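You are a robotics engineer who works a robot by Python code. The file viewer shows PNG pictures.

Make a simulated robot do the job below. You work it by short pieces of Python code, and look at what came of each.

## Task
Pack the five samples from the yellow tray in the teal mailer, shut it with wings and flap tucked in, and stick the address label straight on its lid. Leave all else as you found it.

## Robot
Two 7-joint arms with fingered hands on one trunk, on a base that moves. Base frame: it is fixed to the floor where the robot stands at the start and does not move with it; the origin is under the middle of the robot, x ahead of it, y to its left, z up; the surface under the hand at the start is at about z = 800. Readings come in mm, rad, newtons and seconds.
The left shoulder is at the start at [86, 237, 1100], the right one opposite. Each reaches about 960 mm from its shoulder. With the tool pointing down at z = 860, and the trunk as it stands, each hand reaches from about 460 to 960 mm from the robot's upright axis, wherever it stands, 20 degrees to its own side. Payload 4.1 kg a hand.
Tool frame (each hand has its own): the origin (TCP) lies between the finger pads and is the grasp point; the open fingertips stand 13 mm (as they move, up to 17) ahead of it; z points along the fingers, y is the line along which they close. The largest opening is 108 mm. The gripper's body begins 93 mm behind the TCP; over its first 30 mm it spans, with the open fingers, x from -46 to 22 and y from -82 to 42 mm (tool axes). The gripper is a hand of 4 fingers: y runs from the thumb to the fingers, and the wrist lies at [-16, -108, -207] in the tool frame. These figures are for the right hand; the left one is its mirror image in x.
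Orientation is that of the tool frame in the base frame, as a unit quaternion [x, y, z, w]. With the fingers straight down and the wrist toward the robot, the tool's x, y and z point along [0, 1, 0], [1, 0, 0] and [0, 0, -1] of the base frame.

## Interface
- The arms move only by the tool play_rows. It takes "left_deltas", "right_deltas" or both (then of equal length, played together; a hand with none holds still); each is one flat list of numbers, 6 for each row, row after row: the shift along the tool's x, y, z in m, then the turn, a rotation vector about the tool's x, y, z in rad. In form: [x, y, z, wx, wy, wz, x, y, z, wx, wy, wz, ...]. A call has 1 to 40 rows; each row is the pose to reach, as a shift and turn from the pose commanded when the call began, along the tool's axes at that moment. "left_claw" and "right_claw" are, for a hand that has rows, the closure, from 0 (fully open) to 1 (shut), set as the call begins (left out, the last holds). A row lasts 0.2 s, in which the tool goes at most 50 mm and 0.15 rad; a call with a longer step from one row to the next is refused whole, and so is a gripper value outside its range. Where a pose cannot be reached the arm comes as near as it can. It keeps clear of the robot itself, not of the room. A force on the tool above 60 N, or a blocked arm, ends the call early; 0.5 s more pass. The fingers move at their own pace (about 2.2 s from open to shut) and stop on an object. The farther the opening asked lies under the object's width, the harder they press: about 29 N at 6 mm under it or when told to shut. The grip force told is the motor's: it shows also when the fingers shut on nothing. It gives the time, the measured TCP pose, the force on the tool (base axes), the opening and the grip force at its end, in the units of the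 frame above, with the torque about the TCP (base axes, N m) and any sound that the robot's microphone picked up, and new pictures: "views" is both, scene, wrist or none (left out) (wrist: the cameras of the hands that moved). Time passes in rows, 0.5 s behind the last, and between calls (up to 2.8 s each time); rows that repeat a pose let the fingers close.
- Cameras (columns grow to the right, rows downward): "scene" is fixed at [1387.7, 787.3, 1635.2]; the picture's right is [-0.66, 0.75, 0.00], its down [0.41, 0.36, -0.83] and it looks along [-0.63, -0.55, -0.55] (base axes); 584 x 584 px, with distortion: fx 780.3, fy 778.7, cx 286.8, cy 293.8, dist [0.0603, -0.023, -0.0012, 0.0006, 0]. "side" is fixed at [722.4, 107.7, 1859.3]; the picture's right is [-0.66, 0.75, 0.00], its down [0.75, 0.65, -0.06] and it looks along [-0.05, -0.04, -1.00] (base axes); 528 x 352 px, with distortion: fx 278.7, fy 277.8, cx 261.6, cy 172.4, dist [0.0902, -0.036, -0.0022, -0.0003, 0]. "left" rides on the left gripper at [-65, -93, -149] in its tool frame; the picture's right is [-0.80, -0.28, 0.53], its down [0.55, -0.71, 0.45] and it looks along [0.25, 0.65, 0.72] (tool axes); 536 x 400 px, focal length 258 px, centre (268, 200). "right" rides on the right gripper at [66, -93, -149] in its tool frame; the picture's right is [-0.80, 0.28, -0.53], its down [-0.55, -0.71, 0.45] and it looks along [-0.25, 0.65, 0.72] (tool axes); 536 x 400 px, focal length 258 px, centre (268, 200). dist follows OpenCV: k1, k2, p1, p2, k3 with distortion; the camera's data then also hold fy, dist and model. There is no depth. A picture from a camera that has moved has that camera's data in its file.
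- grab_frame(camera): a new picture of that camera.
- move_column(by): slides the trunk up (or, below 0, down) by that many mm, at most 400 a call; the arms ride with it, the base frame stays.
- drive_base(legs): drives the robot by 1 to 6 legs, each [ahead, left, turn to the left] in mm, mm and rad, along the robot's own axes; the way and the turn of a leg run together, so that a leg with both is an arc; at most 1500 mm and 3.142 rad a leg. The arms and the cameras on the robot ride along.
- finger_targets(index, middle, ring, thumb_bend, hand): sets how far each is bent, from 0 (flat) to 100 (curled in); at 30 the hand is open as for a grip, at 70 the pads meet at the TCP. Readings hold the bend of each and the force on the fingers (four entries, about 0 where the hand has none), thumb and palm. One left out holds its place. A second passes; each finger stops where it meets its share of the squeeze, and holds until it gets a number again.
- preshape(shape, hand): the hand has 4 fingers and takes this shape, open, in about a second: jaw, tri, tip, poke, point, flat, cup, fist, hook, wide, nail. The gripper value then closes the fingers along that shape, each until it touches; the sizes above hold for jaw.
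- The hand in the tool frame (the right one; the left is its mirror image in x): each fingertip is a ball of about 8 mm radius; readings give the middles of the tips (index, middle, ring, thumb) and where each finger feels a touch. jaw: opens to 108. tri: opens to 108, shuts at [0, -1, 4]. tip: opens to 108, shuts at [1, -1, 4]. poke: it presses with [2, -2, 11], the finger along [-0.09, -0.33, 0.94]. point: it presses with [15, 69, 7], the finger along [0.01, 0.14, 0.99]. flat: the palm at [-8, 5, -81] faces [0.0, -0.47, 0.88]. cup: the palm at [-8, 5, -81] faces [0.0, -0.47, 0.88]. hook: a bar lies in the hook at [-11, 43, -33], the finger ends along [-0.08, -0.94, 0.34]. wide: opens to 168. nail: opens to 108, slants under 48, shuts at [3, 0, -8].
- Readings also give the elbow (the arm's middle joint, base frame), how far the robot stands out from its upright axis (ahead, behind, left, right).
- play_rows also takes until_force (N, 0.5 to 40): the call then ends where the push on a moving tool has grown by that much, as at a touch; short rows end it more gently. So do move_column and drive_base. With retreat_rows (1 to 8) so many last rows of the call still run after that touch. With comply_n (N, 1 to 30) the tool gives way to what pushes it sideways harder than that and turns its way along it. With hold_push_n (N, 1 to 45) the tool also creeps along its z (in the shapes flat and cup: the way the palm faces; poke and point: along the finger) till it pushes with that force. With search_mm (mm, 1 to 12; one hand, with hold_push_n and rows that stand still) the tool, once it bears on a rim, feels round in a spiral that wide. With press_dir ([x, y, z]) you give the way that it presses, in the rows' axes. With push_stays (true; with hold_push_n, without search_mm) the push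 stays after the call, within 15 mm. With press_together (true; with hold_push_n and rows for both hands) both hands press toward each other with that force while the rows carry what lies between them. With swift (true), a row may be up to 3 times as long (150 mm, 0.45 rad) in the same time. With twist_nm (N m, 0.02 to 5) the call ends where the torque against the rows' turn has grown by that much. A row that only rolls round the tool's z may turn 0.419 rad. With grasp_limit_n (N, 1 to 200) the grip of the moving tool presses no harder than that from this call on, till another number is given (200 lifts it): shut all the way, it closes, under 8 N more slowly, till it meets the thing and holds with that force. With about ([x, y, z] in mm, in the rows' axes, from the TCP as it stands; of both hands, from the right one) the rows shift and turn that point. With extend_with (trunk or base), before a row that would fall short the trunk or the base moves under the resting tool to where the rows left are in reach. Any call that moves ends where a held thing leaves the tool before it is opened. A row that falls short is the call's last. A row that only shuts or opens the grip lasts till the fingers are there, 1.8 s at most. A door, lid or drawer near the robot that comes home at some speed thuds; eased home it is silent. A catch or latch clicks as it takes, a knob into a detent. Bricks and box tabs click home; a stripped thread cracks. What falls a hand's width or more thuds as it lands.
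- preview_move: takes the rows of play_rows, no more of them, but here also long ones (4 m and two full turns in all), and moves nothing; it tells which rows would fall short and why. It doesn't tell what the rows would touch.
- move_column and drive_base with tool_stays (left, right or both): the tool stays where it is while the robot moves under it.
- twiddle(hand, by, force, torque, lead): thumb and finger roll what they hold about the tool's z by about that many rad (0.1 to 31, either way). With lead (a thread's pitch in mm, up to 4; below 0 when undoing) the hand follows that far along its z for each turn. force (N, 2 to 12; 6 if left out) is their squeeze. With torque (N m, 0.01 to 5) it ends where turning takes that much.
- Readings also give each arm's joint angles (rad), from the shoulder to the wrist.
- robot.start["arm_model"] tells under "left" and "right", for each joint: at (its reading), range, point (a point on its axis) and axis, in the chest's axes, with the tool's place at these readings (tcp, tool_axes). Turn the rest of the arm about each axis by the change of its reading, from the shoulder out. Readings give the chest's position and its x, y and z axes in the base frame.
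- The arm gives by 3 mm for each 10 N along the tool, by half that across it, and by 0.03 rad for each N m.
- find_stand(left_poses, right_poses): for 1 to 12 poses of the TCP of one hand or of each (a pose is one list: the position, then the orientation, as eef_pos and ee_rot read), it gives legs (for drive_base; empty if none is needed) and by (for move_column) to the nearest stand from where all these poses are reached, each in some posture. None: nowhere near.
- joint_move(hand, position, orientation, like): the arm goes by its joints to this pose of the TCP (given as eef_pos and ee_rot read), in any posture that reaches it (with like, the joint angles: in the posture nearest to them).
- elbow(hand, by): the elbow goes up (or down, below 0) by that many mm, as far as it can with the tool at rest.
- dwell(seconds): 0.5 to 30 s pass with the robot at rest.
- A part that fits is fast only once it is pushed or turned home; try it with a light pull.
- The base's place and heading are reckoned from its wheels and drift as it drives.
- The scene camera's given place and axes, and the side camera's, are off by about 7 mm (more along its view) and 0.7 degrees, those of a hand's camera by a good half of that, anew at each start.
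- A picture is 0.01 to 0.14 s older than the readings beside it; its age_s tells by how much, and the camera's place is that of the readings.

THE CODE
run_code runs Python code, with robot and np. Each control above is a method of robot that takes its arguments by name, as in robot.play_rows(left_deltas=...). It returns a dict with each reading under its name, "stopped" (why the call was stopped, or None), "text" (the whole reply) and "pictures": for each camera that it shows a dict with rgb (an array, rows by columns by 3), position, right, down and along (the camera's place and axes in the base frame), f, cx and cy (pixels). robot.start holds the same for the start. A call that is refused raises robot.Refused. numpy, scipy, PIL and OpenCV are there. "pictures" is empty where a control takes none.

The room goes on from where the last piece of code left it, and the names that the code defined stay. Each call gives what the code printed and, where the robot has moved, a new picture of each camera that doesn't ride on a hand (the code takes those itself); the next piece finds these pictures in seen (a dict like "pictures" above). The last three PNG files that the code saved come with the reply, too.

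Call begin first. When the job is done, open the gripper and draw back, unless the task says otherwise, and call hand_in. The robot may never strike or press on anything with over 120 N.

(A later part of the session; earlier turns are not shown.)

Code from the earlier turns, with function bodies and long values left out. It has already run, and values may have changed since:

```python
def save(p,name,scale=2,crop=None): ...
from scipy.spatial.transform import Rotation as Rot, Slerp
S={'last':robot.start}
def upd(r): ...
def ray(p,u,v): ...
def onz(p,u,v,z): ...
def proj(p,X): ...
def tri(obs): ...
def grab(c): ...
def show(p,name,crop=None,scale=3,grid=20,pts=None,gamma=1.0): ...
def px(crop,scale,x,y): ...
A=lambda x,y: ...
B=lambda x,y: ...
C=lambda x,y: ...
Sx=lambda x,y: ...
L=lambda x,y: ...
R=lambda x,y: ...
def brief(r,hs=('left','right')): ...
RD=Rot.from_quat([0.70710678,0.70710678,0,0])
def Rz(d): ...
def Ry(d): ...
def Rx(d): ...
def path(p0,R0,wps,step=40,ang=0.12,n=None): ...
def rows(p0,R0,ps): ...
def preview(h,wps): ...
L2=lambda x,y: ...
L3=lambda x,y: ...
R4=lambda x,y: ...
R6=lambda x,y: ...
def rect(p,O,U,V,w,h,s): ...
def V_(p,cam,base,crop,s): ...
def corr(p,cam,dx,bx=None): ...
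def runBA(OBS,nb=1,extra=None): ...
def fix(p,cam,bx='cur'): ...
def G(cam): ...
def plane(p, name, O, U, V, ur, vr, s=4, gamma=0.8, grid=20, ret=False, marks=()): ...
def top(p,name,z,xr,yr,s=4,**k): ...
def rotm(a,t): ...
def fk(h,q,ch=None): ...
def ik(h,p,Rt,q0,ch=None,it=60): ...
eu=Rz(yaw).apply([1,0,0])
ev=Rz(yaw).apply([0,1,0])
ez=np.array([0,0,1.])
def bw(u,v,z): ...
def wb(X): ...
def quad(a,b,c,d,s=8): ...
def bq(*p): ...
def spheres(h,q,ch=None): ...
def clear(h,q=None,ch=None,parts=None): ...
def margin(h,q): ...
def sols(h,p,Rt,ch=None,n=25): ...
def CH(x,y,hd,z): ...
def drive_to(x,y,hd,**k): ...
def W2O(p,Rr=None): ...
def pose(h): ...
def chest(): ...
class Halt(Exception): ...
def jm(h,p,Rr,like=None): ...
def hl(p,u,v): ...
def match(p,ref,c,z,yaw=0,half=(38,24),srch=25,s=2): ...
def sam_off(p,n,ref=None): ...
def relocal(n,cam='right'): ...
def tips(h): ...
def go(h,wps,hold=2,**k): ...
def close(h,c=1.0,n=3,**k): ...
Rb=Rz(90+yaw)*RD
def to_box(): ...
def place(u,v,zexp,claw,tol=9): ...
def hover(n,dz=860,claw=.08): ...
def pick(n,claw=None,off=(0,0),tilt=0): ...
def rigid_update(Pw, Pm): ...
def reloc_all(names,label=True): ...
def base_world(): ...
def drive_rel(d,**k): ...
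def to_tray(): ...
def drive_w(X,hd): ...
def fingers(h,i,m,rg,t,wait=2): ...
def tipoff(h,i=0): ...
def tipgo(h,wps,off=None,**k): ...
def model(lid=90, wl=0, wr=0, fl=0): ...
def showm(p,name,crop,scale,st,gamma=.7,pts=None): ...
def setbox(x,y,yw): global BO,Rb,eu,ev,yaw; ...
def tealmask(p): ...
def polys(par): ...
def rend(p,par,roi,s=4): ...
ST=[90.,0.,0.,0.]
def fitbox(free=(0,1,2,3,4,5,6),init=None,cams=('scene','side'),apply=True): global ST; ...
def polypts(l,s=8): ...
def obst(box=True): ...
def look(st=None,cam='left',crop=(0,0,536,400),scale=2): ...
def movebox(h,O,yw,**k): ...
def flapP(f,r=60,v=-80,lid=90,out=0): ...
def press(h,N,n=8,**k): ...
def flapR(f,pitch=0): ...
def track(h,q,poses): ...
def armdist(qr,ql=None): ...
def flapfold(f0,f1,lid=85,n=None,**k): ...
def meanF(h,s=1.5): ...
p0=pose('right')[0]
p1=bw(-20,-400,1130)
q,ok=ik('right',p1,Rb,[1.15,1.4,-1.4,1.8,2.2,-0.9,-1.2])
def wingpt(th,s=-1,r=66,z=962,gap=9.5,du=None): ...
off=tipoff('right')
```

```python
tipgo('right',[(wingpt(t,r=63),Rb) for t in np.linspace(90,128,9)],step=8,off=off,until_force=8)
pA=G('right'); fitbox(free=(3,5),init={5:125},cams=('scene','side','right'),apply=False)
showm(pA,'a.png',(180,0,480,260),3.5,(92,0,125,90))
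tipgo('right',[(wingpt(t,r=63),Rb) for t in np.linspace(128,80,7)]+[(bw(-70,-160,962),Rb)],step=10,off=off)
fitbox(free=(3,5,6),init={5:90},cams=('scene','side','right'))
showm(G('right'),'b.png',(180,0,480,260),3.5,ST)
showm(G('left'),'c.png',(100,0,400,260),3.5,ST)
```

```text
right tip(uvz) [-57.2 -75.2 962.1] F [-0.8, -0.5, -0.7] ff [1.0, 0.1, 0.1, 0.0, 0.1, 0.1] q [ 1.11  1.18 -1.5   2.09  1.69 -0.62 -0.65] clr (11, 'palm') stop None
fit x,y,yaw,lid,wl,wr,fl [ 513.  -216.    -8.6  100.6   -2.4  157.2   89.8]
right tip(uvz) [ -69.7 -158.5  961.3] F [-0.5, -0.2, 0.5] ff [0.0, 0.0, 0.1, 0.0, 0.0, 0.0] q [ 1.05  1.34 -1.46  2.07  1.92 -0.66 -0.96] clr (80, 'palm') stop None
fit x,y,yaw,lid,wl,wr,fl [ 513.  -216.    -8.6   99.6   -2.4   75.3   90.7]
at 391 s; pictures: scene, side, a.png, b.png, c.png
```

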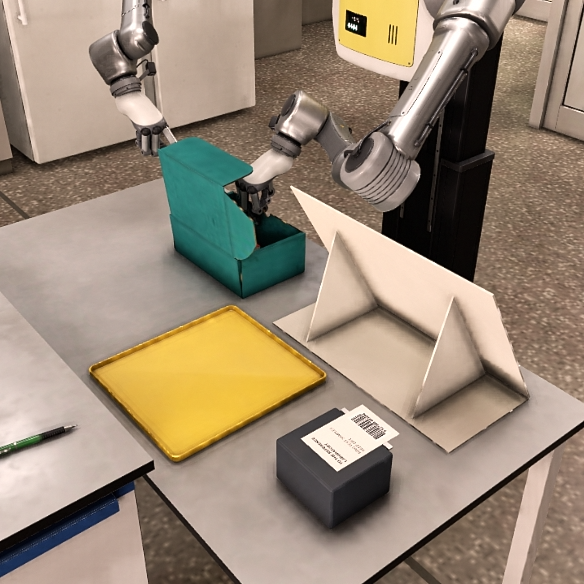

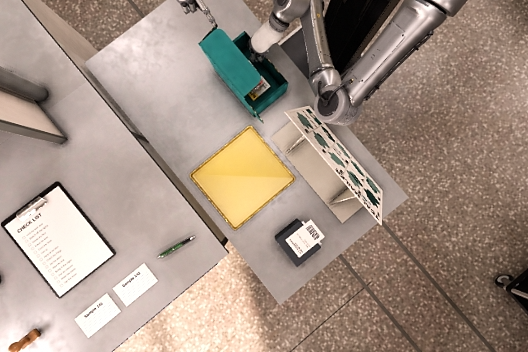

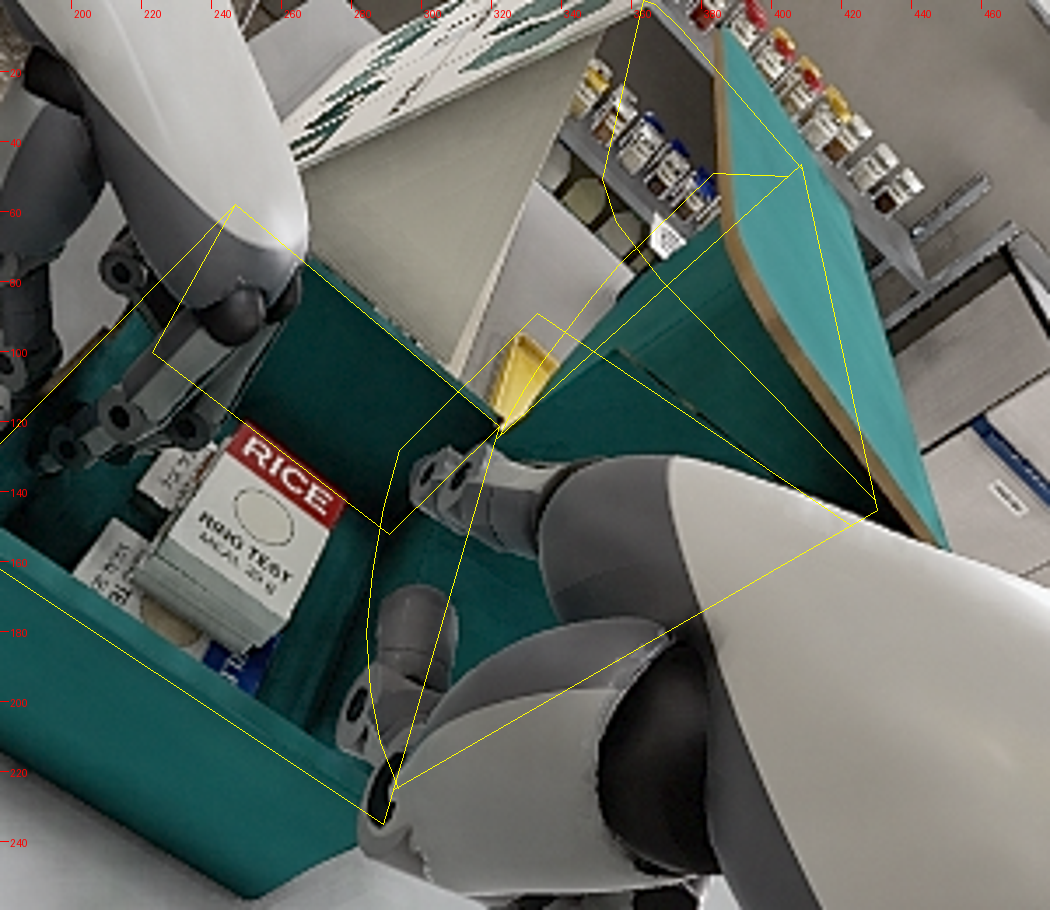

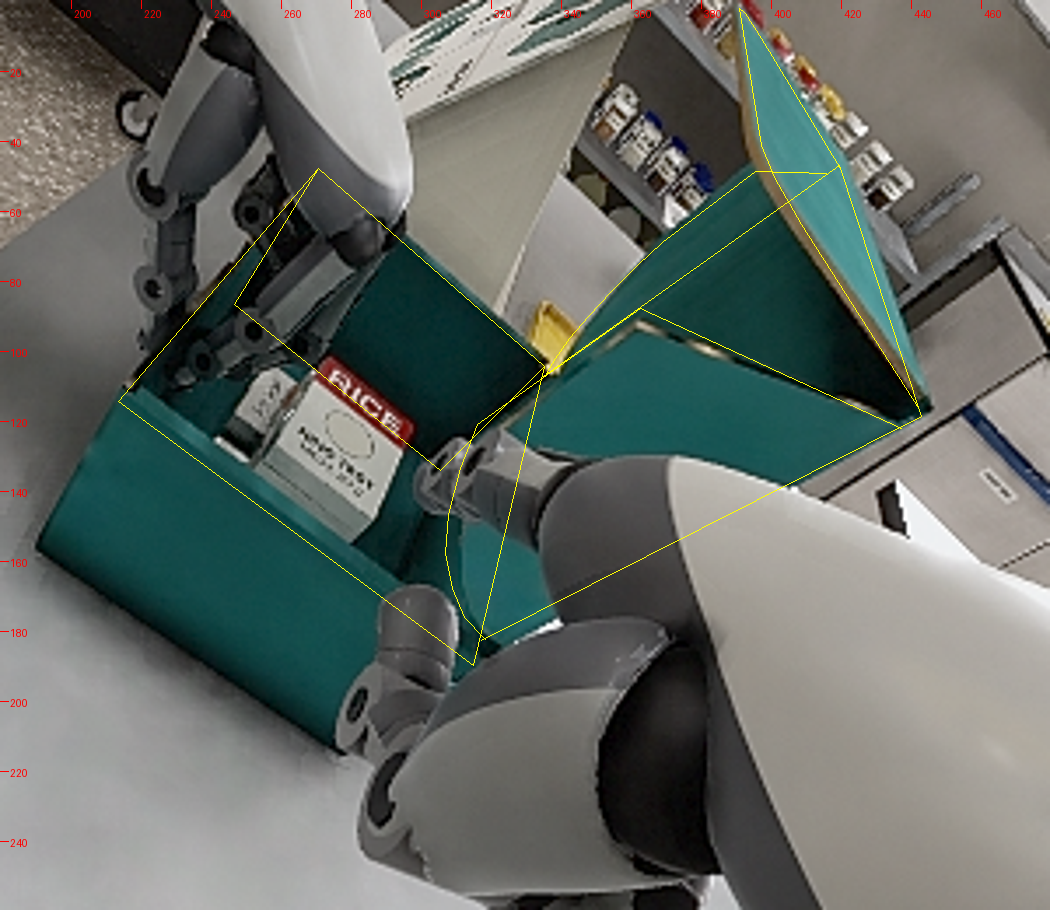

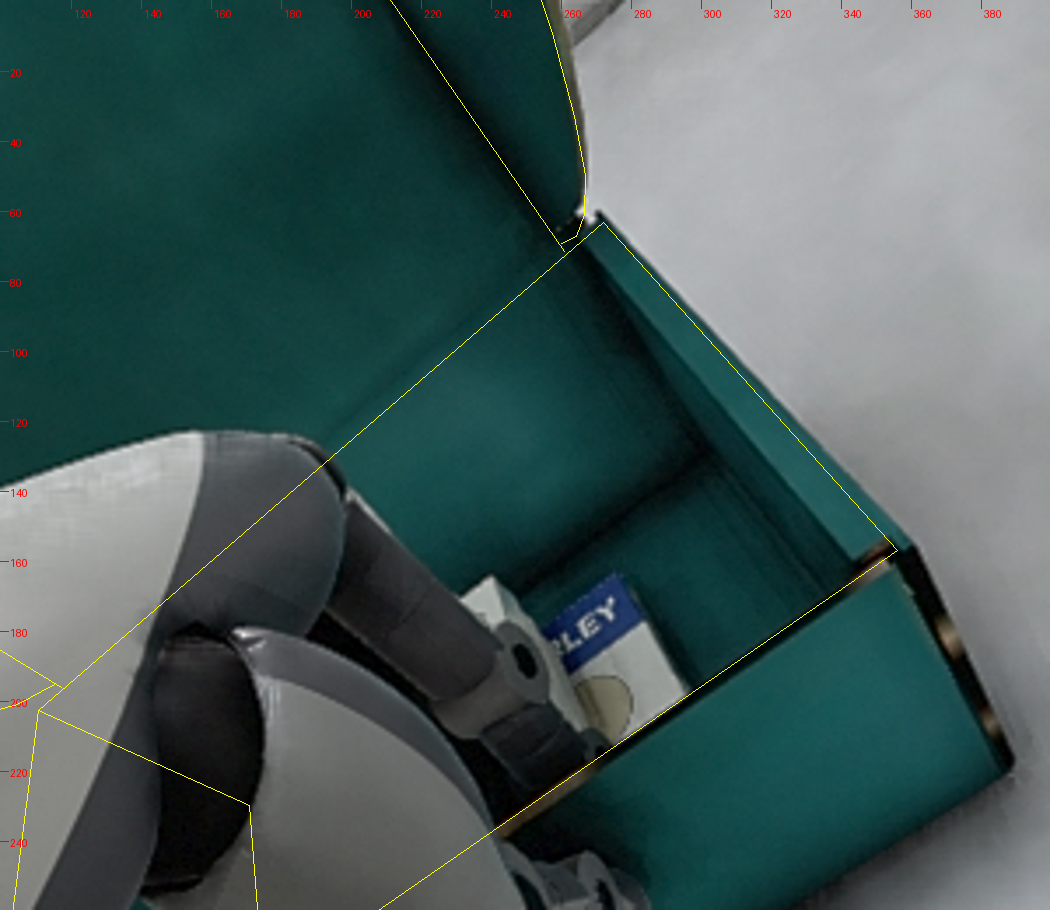

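```python
tipgo('right',[(bw(-130,-200,1010),Rz(45)*RD)],step=20)
fitbox(free=(3,5,6),cams=('scene','side','right'))
look(ST,cam='right')
```

```text
right tip(uvz) [-130.6 -198.  1011.5] F [-0.6, 0.3, 0.6] ff [0.1, 0.0, 0.1, 0.0, 0.1, 0.0] q [ 1.1   1.76 -2.    2.52  0.29 -0.28  0.77] clr (210, 'palm') stop None
fit x,y,yaw,lid,wl,wr,fl [ 513.  -216.    -8.6  100.4   -2.4   76.8   90.2]
at 394 s; pictures: scene, side, a.png, b.png, c.png
```

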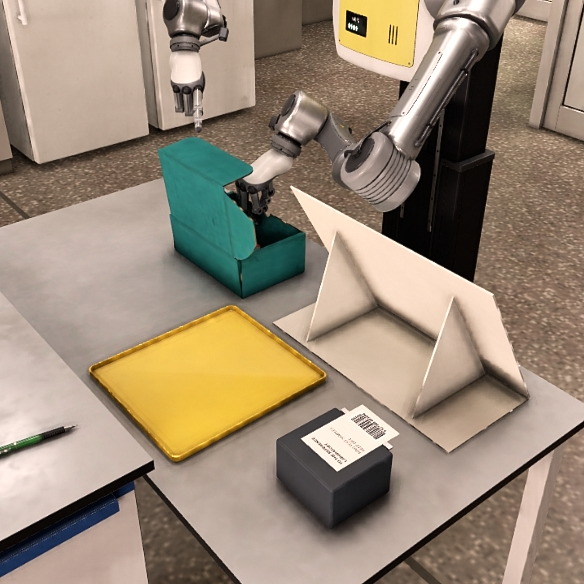

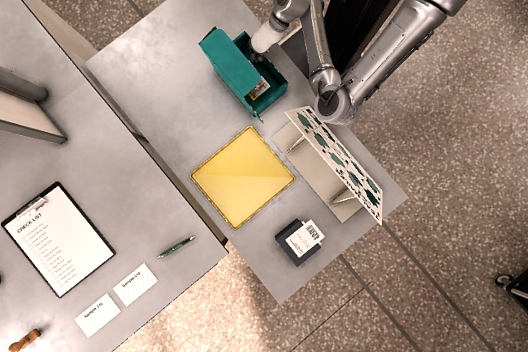

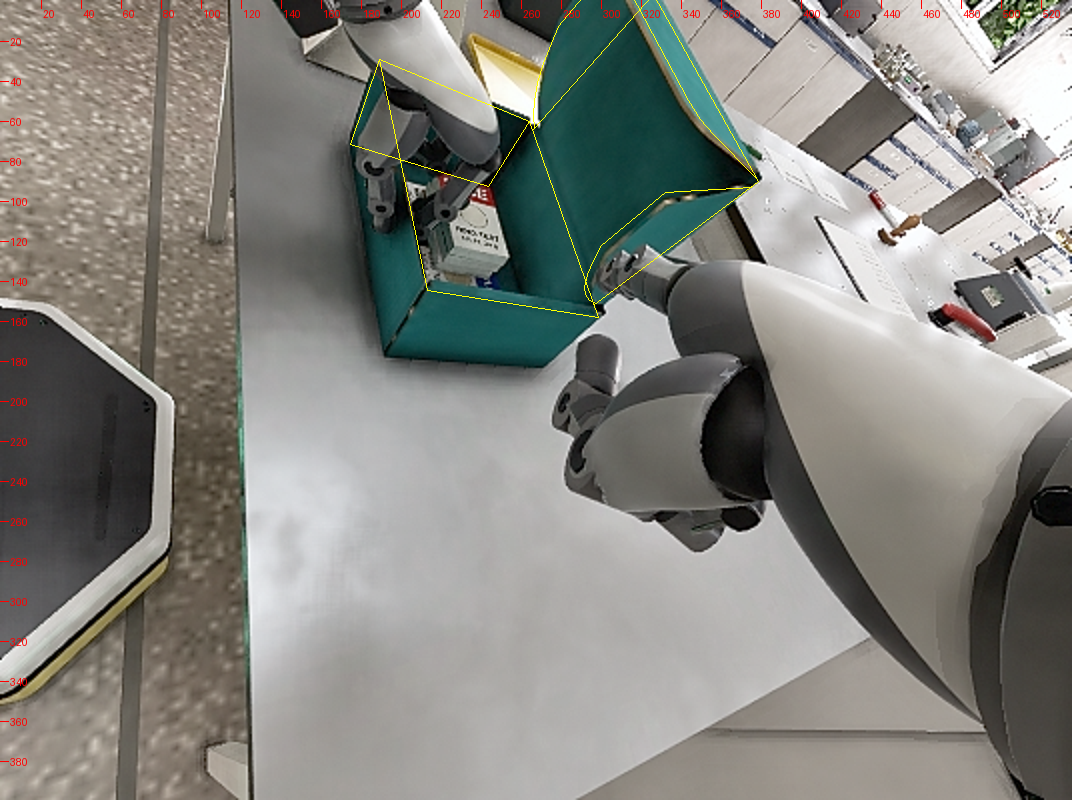

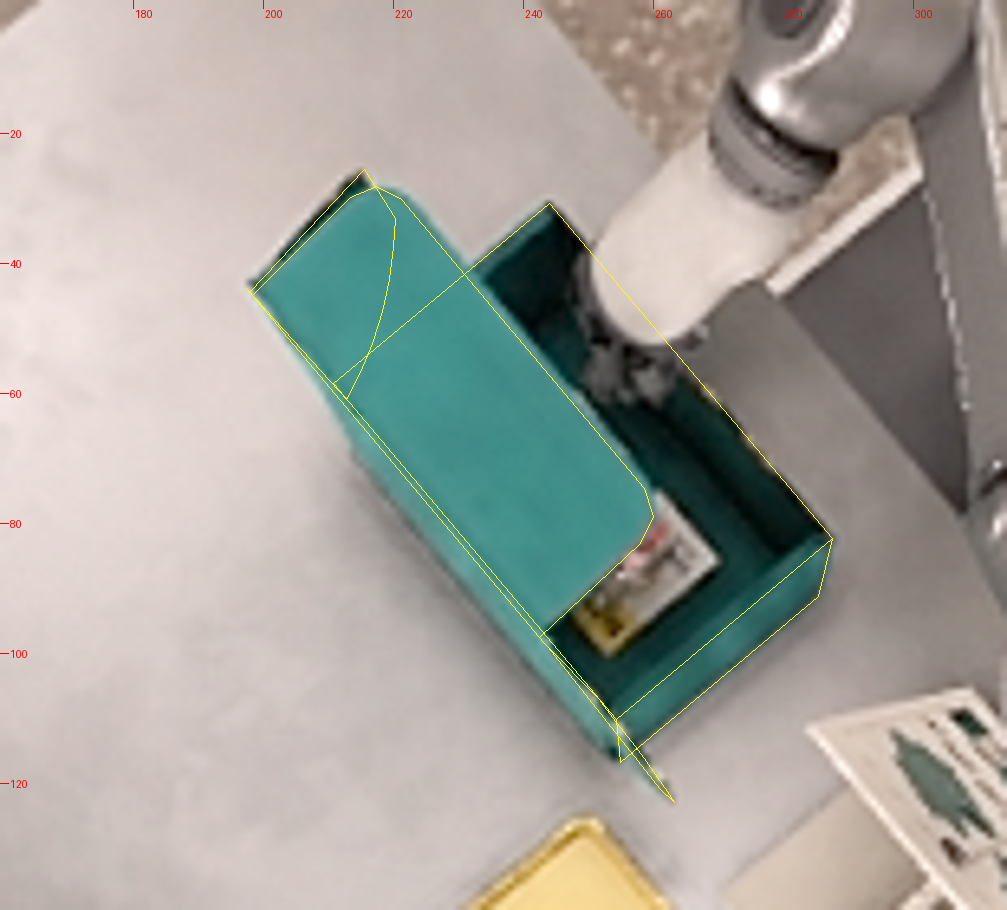

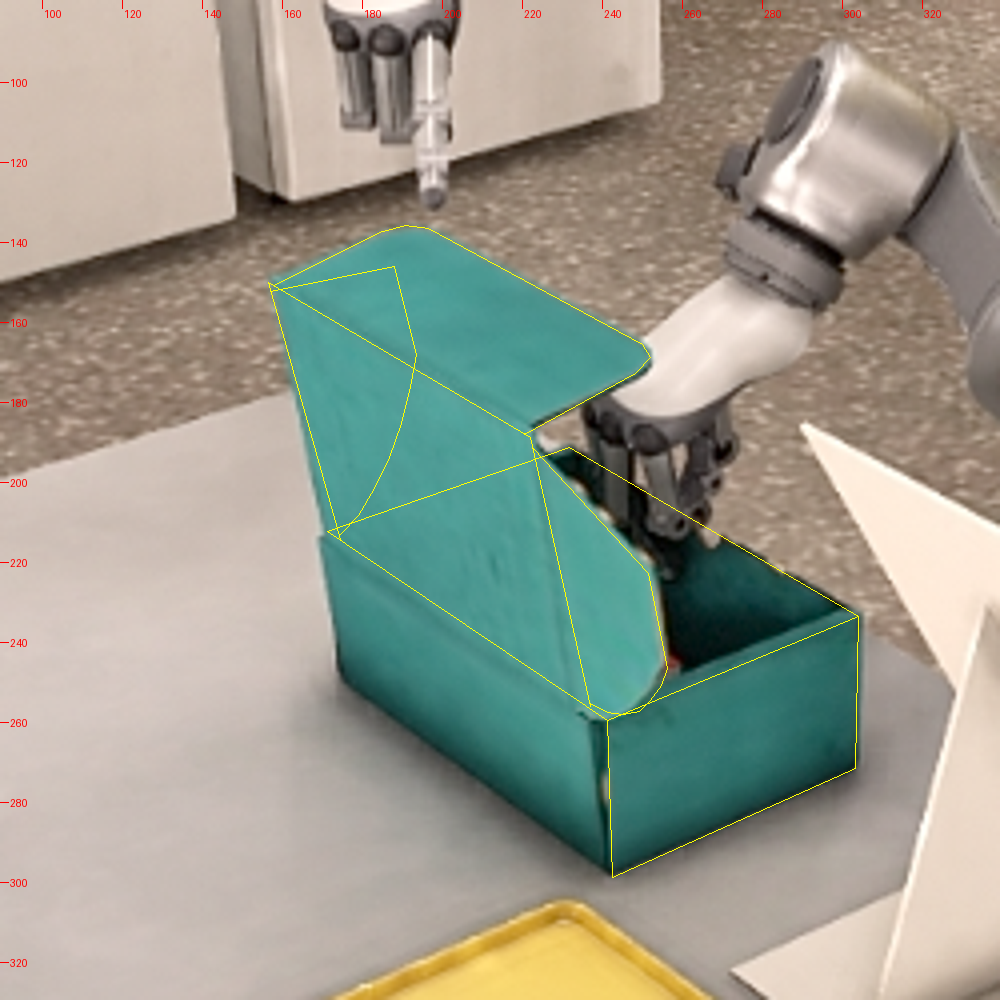

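```python
obst()
def Rside(s=-1,pitch=0):
    # s=-1: right hand from the right, tool z along +v; fingers behind the lid
    z=-s*ev*np.cos(np.radians(pitch))-ez*np.sin(np.radians(pitch)); y=eu
    return Rot.from_matrix(np.stack([np.cross(y,z),y,z],1))
tipgo('right',[(bw(-60,-260,1030),Rz(55)*RD)],step=25)
r=upd(robot.preshape(shape='jaw',hand='right'))
close('right',0.17,n=4)
q0=S['last']['right_joint angles']
for pitch in (0,15,30):
    Rs=Rside(-1,pitch); p0,R0=pose('right')
    ps=path(p0,R0,[(bw(-13,-230,980),Rs),(bw(-13,-90,968),Rs),(bw(-45,-90,968),Rs),(bw(-20,-65,968),Rs)])
    t=track('right',q0,ps)
    print(pitch, None if t is None else (min(margin('right',x) for x in t),t[-1],min(clear('right',x) for x in t),min(armdist(x) for x in t)))
    preview('right',[(bw(-13,-230,980),Rs),(bw(-13,-90,968),Rs),(bw(-45,-90,968),Rs),(bw(-20,-65,968),Rs)])
```

```text
right tip(uvz) [ -60.8 -261.8 1029.4] F [-0.1, 0.2, -0.1] ff [0.0, 0.0, 0.0, 0.0, 0.1, 0.0] q [ 1.62  1.68 -2.14  2.24  1.99 -0.35 -0.76] clr (244, 'palm') stop None
right claw 0.17 p [ 364.9 -558.1 1001.9] open 91.1 grip 0.1 ff [0.1, 0.0, 0.1, 0.0, 0.0, 0.0] F [0.4, -0.5, 1.1] stop None
0 (0.06000000000000005, array([ 0.25,  0.82, -0.69,  1.85,  2.71, -0.21, -0.37]), (6, 'palm'), (123, 'w3', 'palm'))
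every row is in reach
right fingertips at the last pose, as now bent (base frame): [[543.0, -258.0, 976.0], [539.0, -259.0, 957.0], [541.0, -264.0, 939.0], [442.0, -248.0, 963.0]]
15 (0.06000000000000005, array([ 0.54,  1.02, -1.02,  1.99,  2.78,  0.1 , -0.37]), (5, 'palm'), (123, 'wrist', 'cam'))
every row is in reach
right fingertips at the last pose, as now bent (base frame): [[544.0, -256.0, 975.0], [539.0, -262.0, 957.0], [540.0, -271.0, 940.0], [442.0, -249.0, 962.0]]
30 (0.06000000000000005, array([ 1.02,  1.09, -1.55,  2.11,  2.8 ,  0.42, -0.26]), (-2, 'palm'), (115, 'wrist', 'cam'))
every row is in reach
right fingertips at the last pose, as now bent (base frame): [[544.0, -254.0, 972.0], [538.0, -265.0, 957.0], [539.0, -278.0, 943.0], [441.0, -251.0, 961.0]]
at 399 s; pictures: scene, side
```

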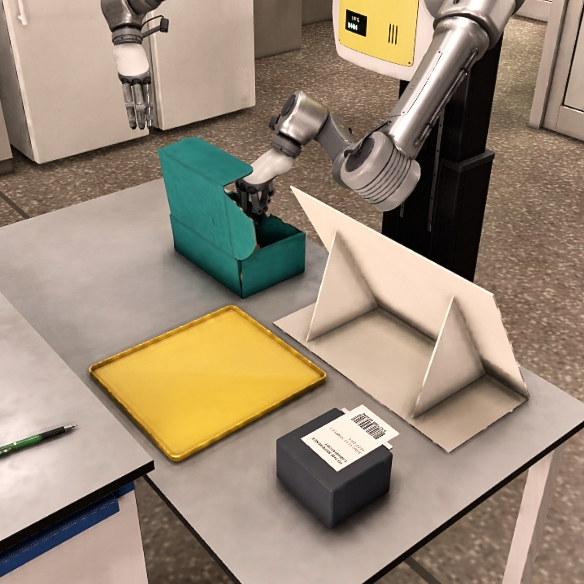

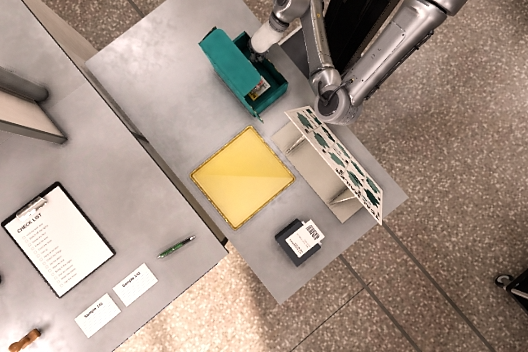

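```python
def best(h,wps,n=60,top=3,other=True):
    ps=[wps[0]]+path(np.array(wps[0][0],float),wps[0][1],wps[1:],step=25)
    res=[]
    for q in sols(h,*wps[0],None,n):
        t=track(h,q,ps)
        if t:
            m=min(margin(h,x) for x in t); c=min(clear(h,x,parts=('upper','fore','wrist')) for x in t)
            zmin=min(s[0][2]-s[1] for x in t[::3] for s in spheres(h,x) if s[2] in('upper','fore','wrist'))
            res.append((min(m,.6)+min(c[0],60)/100+min(zmin-830,40)/100+min(min(abs(x[5]) for x in t),.4)*.5,m,c,zmin,t))
    res.sort(key=lambda x:-x[0])
    for s_,m,c,zm,t in res[:top]: print('  m',round(m,2),c,'zmin',round(zm),t[0],t[-1],'elbow',wb(fk(h,t[-1])[0][3]).round())
    return res[0][4] if res else None
T={}
for pitch in (0,20):
    Rs=Rside(-1,pitch); print(pitch)
    T[pitch]=best('right',[(bw(-13,-260,1000),Rs),(bw(-13,-90,968),Rs),(bw(-45,-90,968),Rs),(bw(-20,-65,968),Rs)])
```

```text
0
  m 0.68 (53, 'wrist') zmin 896 [ 0.09  1.01 -0.69  1.61  0.04  0.65  2.33] [ 0.13  0.67 -0.79  1.74 -0.09  0.27  2.21] elbow [-411. -446. 1011.]
  m 0.68 (53, 'wrist') zmin 896 [ 0.15  1.08 -0.81  1.66  0.25  0.64  2.17] [ 0.16  0.71 -0.85  1.79  0.14  0.24  2.  ] elbow [-404. -457. 1021.]
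  m 0.67 (53, 'wrist') zmin 896 [ 0.16  1.09 -0.83  1.66  0.27  0.64  2.15] [ 0.16  0.71 -0.85  1.79  0.17  0.23  1.98] elbow [-403. -458. 1022.]
20
  m 0.55 (50, 'wrist') zmin 953 [ 1.2   1.34 -2.01  1.62 -2.17 -0.72 -1.38] [ 0.95  1.05 -1.72  1.75 -1.61 -0.46 -2.1 ] elbow [-224. -508. 1229.]
  m 0.55 (50, 'wrist') zmin 952 [ 1.06  1.38 -1.79  1.65 -2.31 -0.63 -1.29] [ 0.73  1.05 -1.38  1.76 -1.81 -0.25 -2.02] elbow [-264. -521. 1186.]
  m 0.35 (50, 'wrist') zmin 941 [-0.02  0.9  -0.13  1.98  1.77 -0.66  0.44] [ 0.04  0.53 -0.46  2.1   0.92 -0.6   0.95] elbow [-437. -409.  984.]
at 399 s; pictures: none, as the robot has not moved
```

```python
Rs=Rside(-1,0)
go('right',[(bw(-70,-400,1120),None)],step=30)
p1=bw(-30,-340,1130)
q,ok=ik('right',p1,Rs,[0.3,1.3,-0.81,1.6,0.3,0.9,2.1]);print(q,ok)
jm('right',p1,Rs,q)
go('right',[(bw(-13,-260,1000),Rs),(bw(-13,-170,968),Rs)],step=25)
print(wb(tips('right')),S['last']['left_wrist_force'])
look(ST,cam='right')
```

```text
right p [ 385.7 -602.6 1119.1] err [ 1.5 -1.5 -0.9] [0. 0. 0.] F [-0.3, -0.3, -0.1] open 88.0 grip 0.0 ff [0.1, 0.0, 0.0, 0.0, 0.0, 0.0] q [ 1.74  1.83 -1.9   2.13  2.24 -0.76 -0.85] clr (332, 'palm') stop: None
[ 0.11  1.46 -0.73  1.85  0.46  0.72  2.22] True
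right jm [ 432.7 -548.  1130. ] q [ 0.09  1.47 -0.72  1.86  0.48  0.72  2.2 ] elbow [6.9, -744.1, 1259.7] clr (295, 'palm') None
right p [ 471.7 -381.2  967.4] err [-3.1  1.  -0.6] [0.4 0.1 0. ] F [0.6, 0.4, -0.6] open 88.0 grip 0.0 ff [0.1, 0.0, 0.1, 0.0, 0.1, 0.0] q [ 0.17  0.95 -0.89  1.75  0.36  0.46  1.95] clr (109, 'palm') stop: None
[[  37.   -165.21  974.95]
 [  36.04 -164.99  957.35]
 [  36.48 -168.36  939.03]
 [ -67.84 -166.56  961.9 ]] [-0.9, 0.3, 18.2]
at 407 s; pictures: scene, side, a.png, b.png, c.png
```

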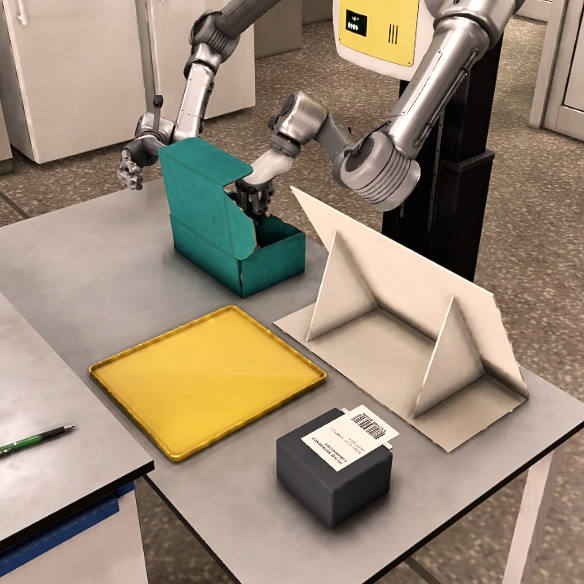

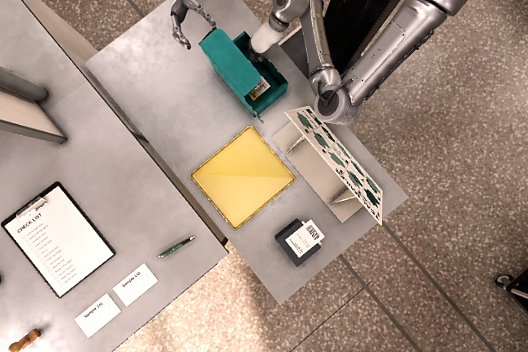

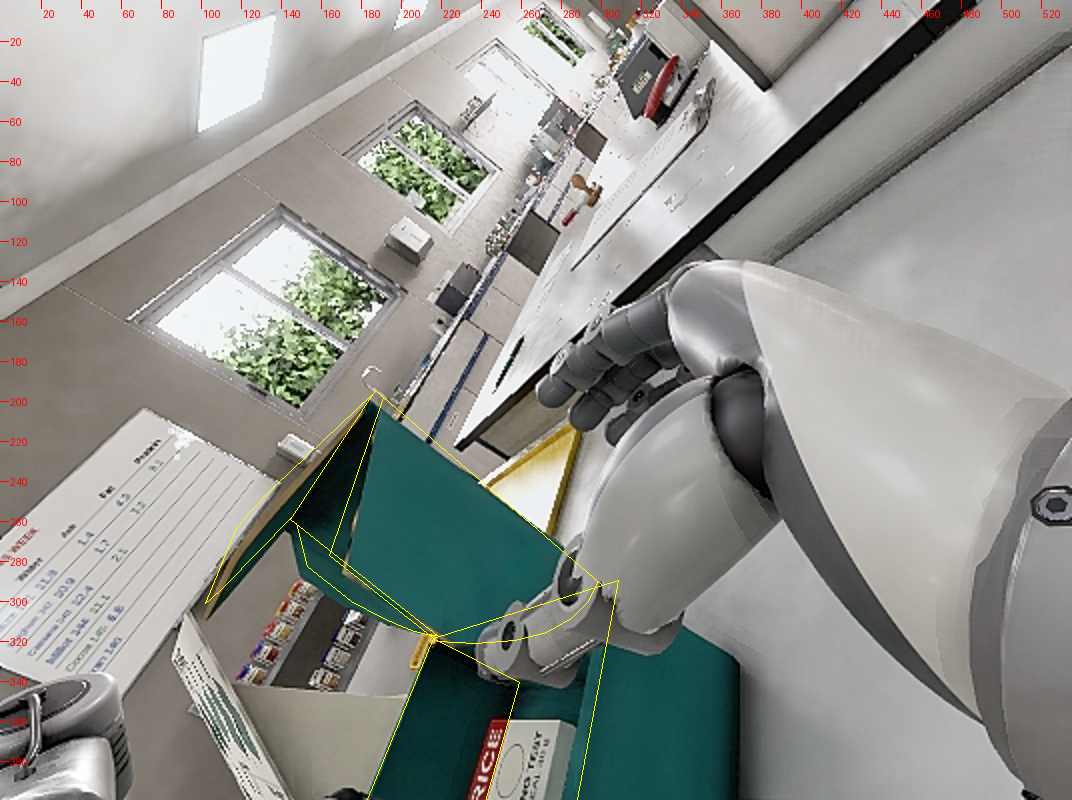

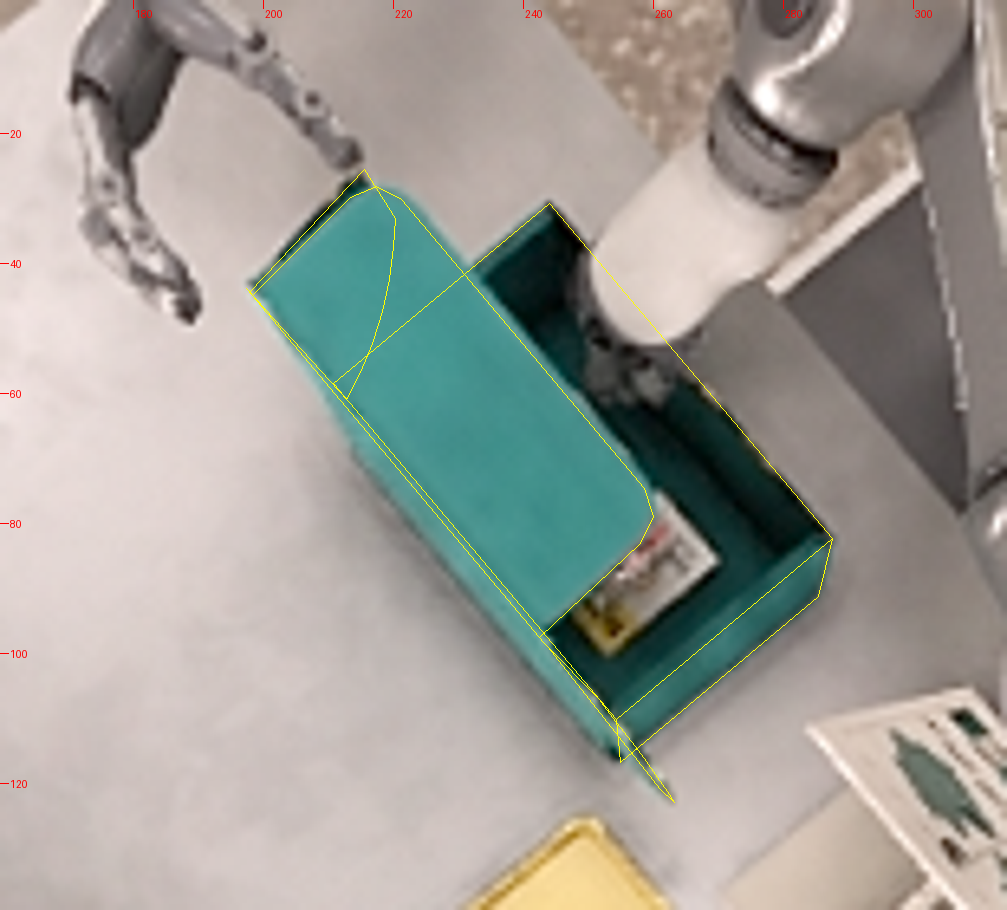

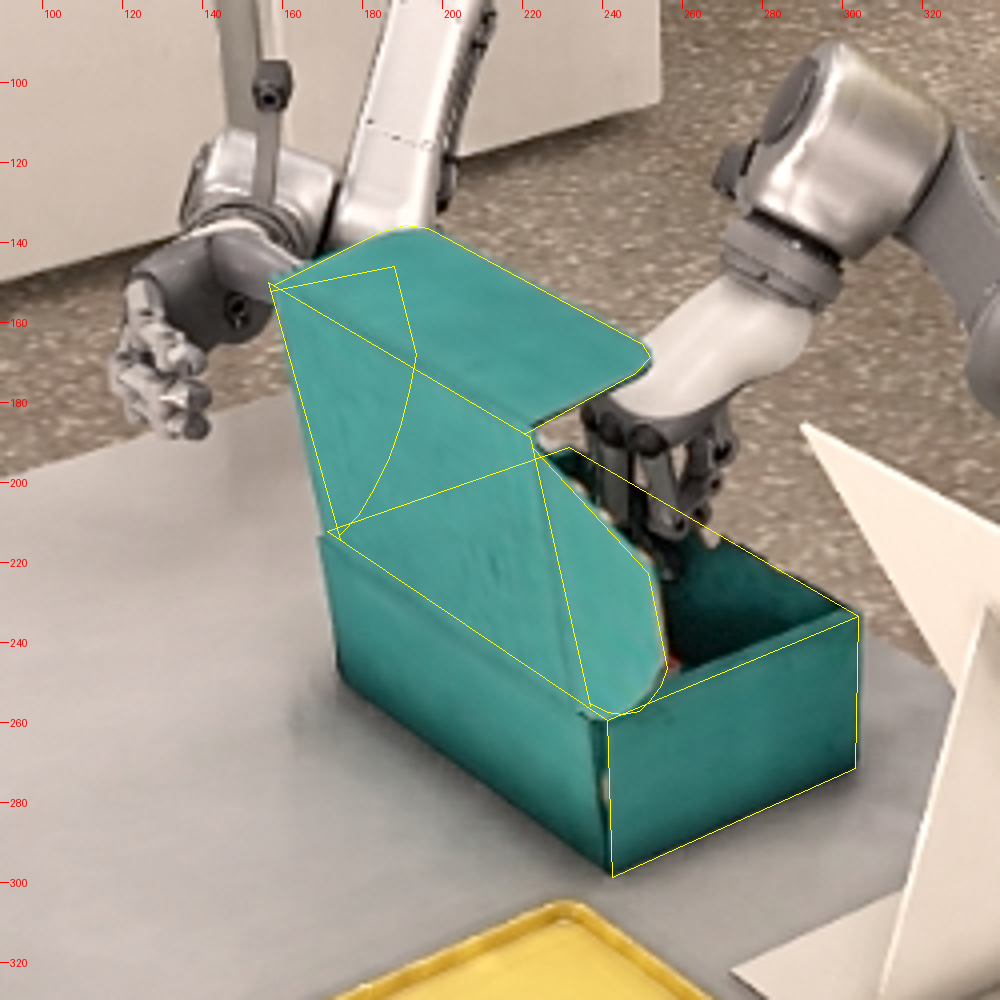

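```python
cl=lambda o:1-o/108
def rep(h):
    r=S['last'];print('   tips',wb(tips(h)).round(1).tolist(),'ff',r[h+'_finger forces'],'touch',r.get(h+'_touch'))
go('right',[(bw(-6,-160,968),Rs)],step=10,claw=cl(62),hold=4)
go('right',[(bw(-6,-94,968),Rs)],step=6,until_force=6);rep('right')
go('right',[(bw(-15,-94,968),Rs)],step=3,claw=cl(44),hold=3)
go('right',[(bw(-24,-92,968),Rs)],step=3,until_force=6);rep('right')
look((90,0,110,90),cam='right')
```

```text
right p [ 483.6 -373.1  968.1] err [0.4 0.3 0.1] [-0.3  0.1 -0. ] F [0.9, 0.0, 0.2] open 60.6 grip 0.0 ff [0.0, 0.0, 0.0, 0.0, 0.0, 0.1] q [ 0.2   0.93 -0.9   1.74  0.35  0.43  1.95] clr (101, 'palm') stop: None
right p [ 495.2 -308.2  969.1] err [ 2.1 -0.2  1.1] [ 0.1 -0.2  0.1] F [-0.1, -0.6, 0.2] open 62.2 grip 0.0 ff [0.0, 0.0, 0.0, 0.0, 0.8, 0.0] q [ 0.21  0.8  -0.89  1.79  0.34  0.29  1.89] clr (37, 'palm') stop: None
   tips [[35.3, -89.3, 977.4], [34.6, -90.6, 959.3], [36.5, -93.0, 941.0], [-43.7, -90.7, 965.0]] ff [0.0, 0.0, 0.0, 0.0, 0.8, 0.0] touch [None, None, None, [-3.5, -37.3, 10.0]]
right p [ 483.3 -309.   967.6] err [-0.9 -2.3 -0.4] [-0.2  0.1  0.1] F [1.0, -2.6, 0.8] open 28.7 grip 1.8 ff [0.4, 1.2, 0.0, 0.0, 2.1, 0.1] q [ 0.18  0.81 -0.88  1.82  0.33  0.28  1.88] clr (37, 'palm') stop: None
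right p [ 476.7 -302.8  967.2] err [ 1.1  0.6 -0.8] [0.4 0.  0.1] F [2.1, -3.3, -1.4] open 32.6 grip 1.3 ff [0.0, 1.4, 1.2, 0.0, 1.7, 0.0] q [ 0.16  0.8  -0.87  1.83  0.33  0.27  1.87] clr (30, 'palm') stop: None
   tips [[-0.6, -87.4, 974.9], [-1.2, -86.1, 957.1], [0.6, -90.1, 940.1], [-47.2, -88.9, 966.1]] ff [0.0, 1.4, 1.2, 0.0, 1.7, 0.0] touch [None, [-10.8, 16.5, 5.6], [-28.0, 17.8, 0.1], [-1.6, -20.3, 8.1]]
at 416 s; pictures: scene, side, a.png, b.png, c.png
```

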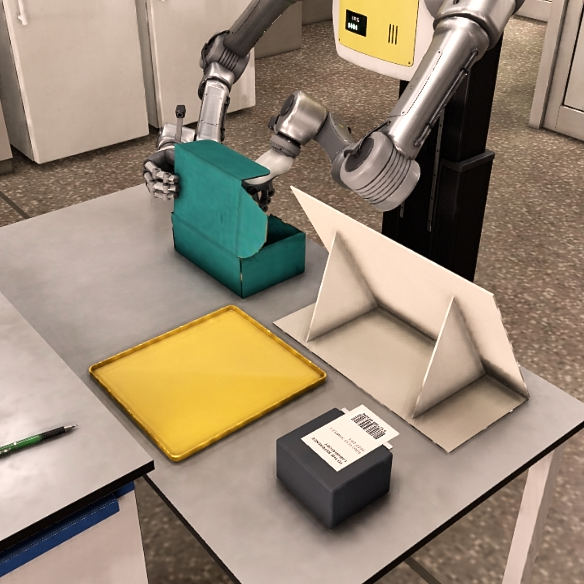

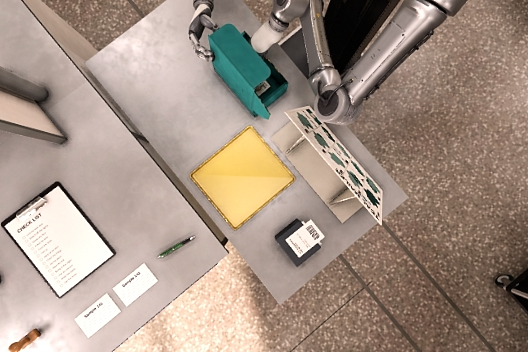

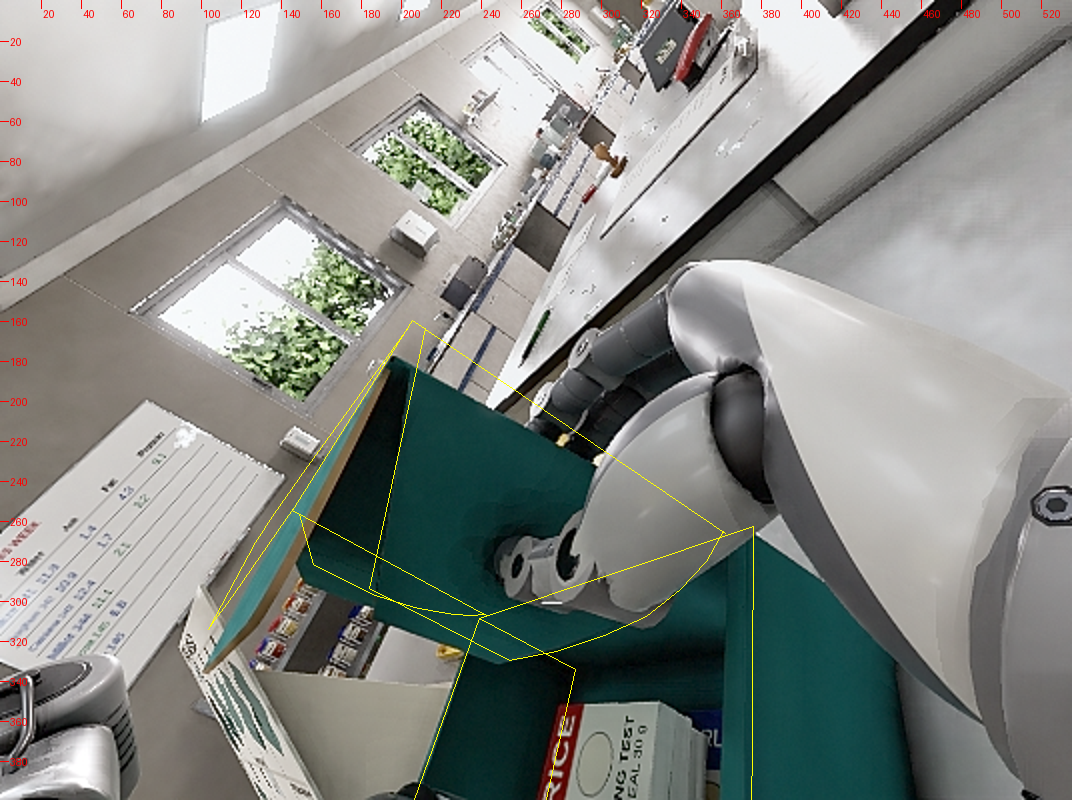

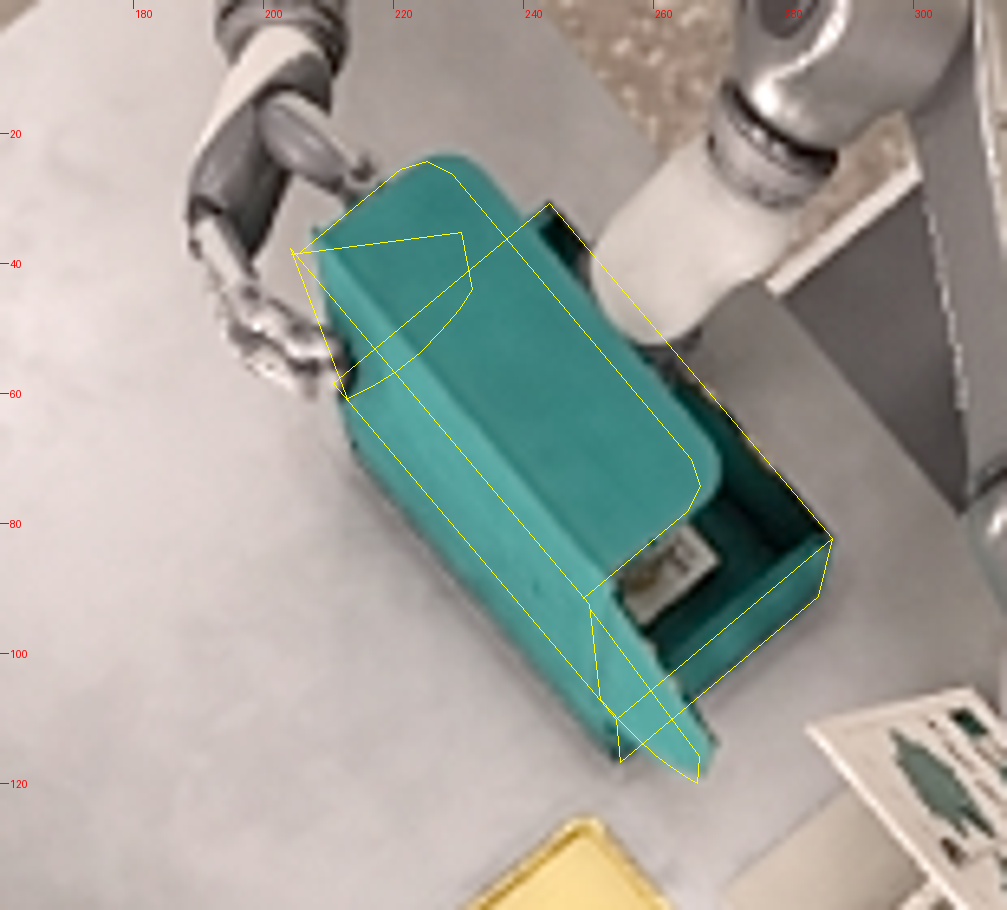

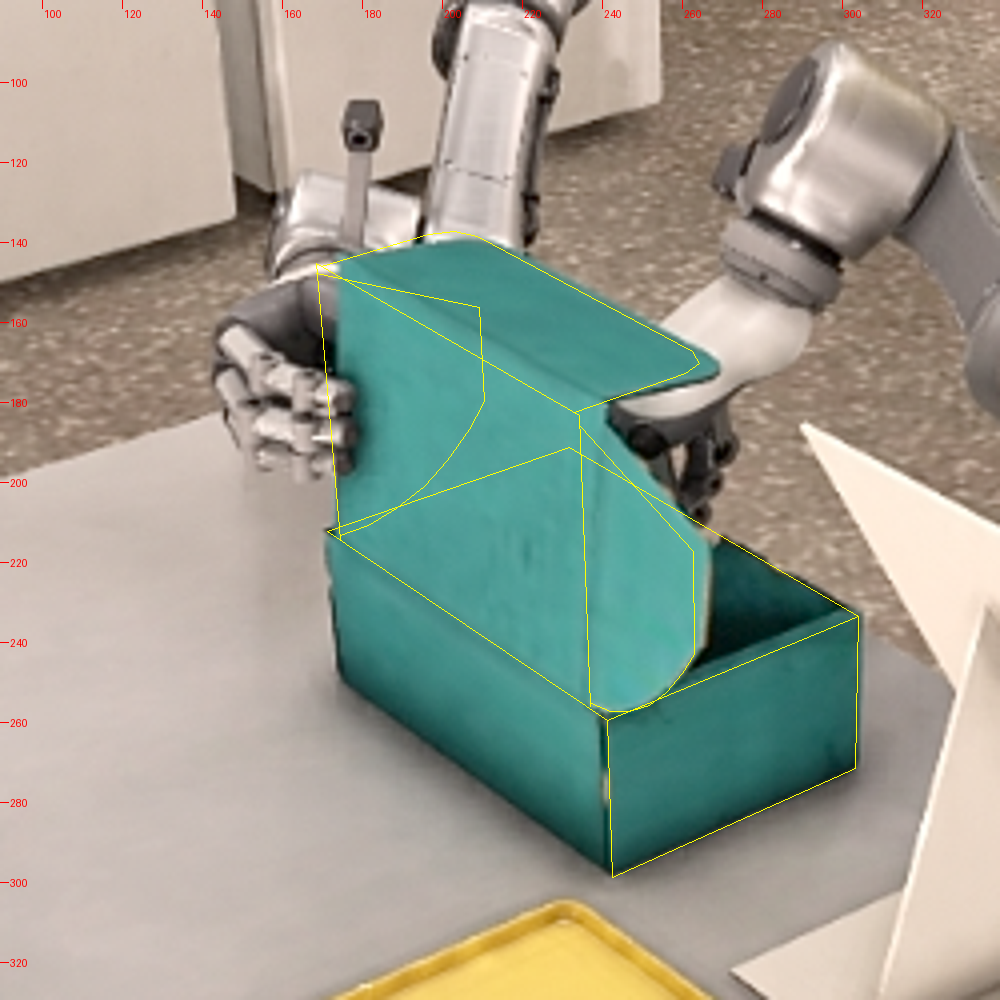

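```python
go('right',[(bw(-18,-76,968),Rs)],step=3,until_force=6);rep('right')
pA=G('right'); showm(pA,'d.png',(60,120,420,400),3,(88,0,140,90))
go('right',[(bw(-16,-78,968),Rs)],step=3,claw=cl(60),hold=4)
go('right',[(bw(-16,-150,968),Rs),(bw(-20,-200,975),Rs)],step=8);rep('right')
fitbox(free=(0,1,2,3,5,6),init={3:90,5:90})
look(ST,cam='right')
```

```text
right p [ 483.8 -287.4  969.3] err [-0.1  1.   1.3] [-0.1  0.1 -0.1] F [0.1, -3.0, 0.3] open 33.0 grip 1.0 ff [0.0, 1.3, 0.3, 0.1, 2.3, 0.0] q [ 0.17  0.76 -0.87  1.84  0.32  0.23  1.85] clr (16, 'palm') stop: None
   tips [[4.2, -71.2, 977.0], [3.6, -70.0, 959.2], [6.1, -74.4, 942.6], [-43.1, -73.2, 967.7]] ff [0.0, 1.3, 0.3, 0.1, 2.3, 0.0] touch [None, [-10.3, 15.9, 4.3], [-27.7, 16.5, -0.1], [-1.1, -19.7, 7.5]]
right p [ 485.  -289.7  967.6] err [-0.6  1.1 -0.4] [-0.1  0.1 -0.1] F [-0.5, -1.6, -0.1] open 65.4 grip 0.0 ff [0.0, 0.0, 0.1, 0.0, 0.8, 0.0] q [ 0.17  0.77 -0.87  1.83  0.33  0.24  1.86] clr (18, 'palm') stop: None
right p [ 463.9 -410.7  975.3] err [0.5 0.1 0.3] [ 0.   0.1 -0.2] F [-0.4, 0.7, 0.3] open 60.9 grip 0.2 ff [0.0, 0.0, 0.1, 0.1, 0.0, 0.0] q [ 0.16  1.02 -0.89  1.75  0.36  0.52  1.97] clr (139, 'palm') stop: None
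   tips [[17.1, -195.2, 984.2], [18.4, -195.8, 964.7], [18.4, -198.5, 947.7], [-57.2, -196.6, 971.4]] ff [0.0, 0.0, 0.1, 0.1, 0.0, 0.0] touch [None, None, None, [-4.8, -41.3, 9.6]]
fit x,y,yaw,lid,wl,wr,fl [ 514.  -215.5   -8.2   93.5   -2.4   89.7   88.6]
at 424 s; pictures: scene, side, a.png, b.png, c.png
```

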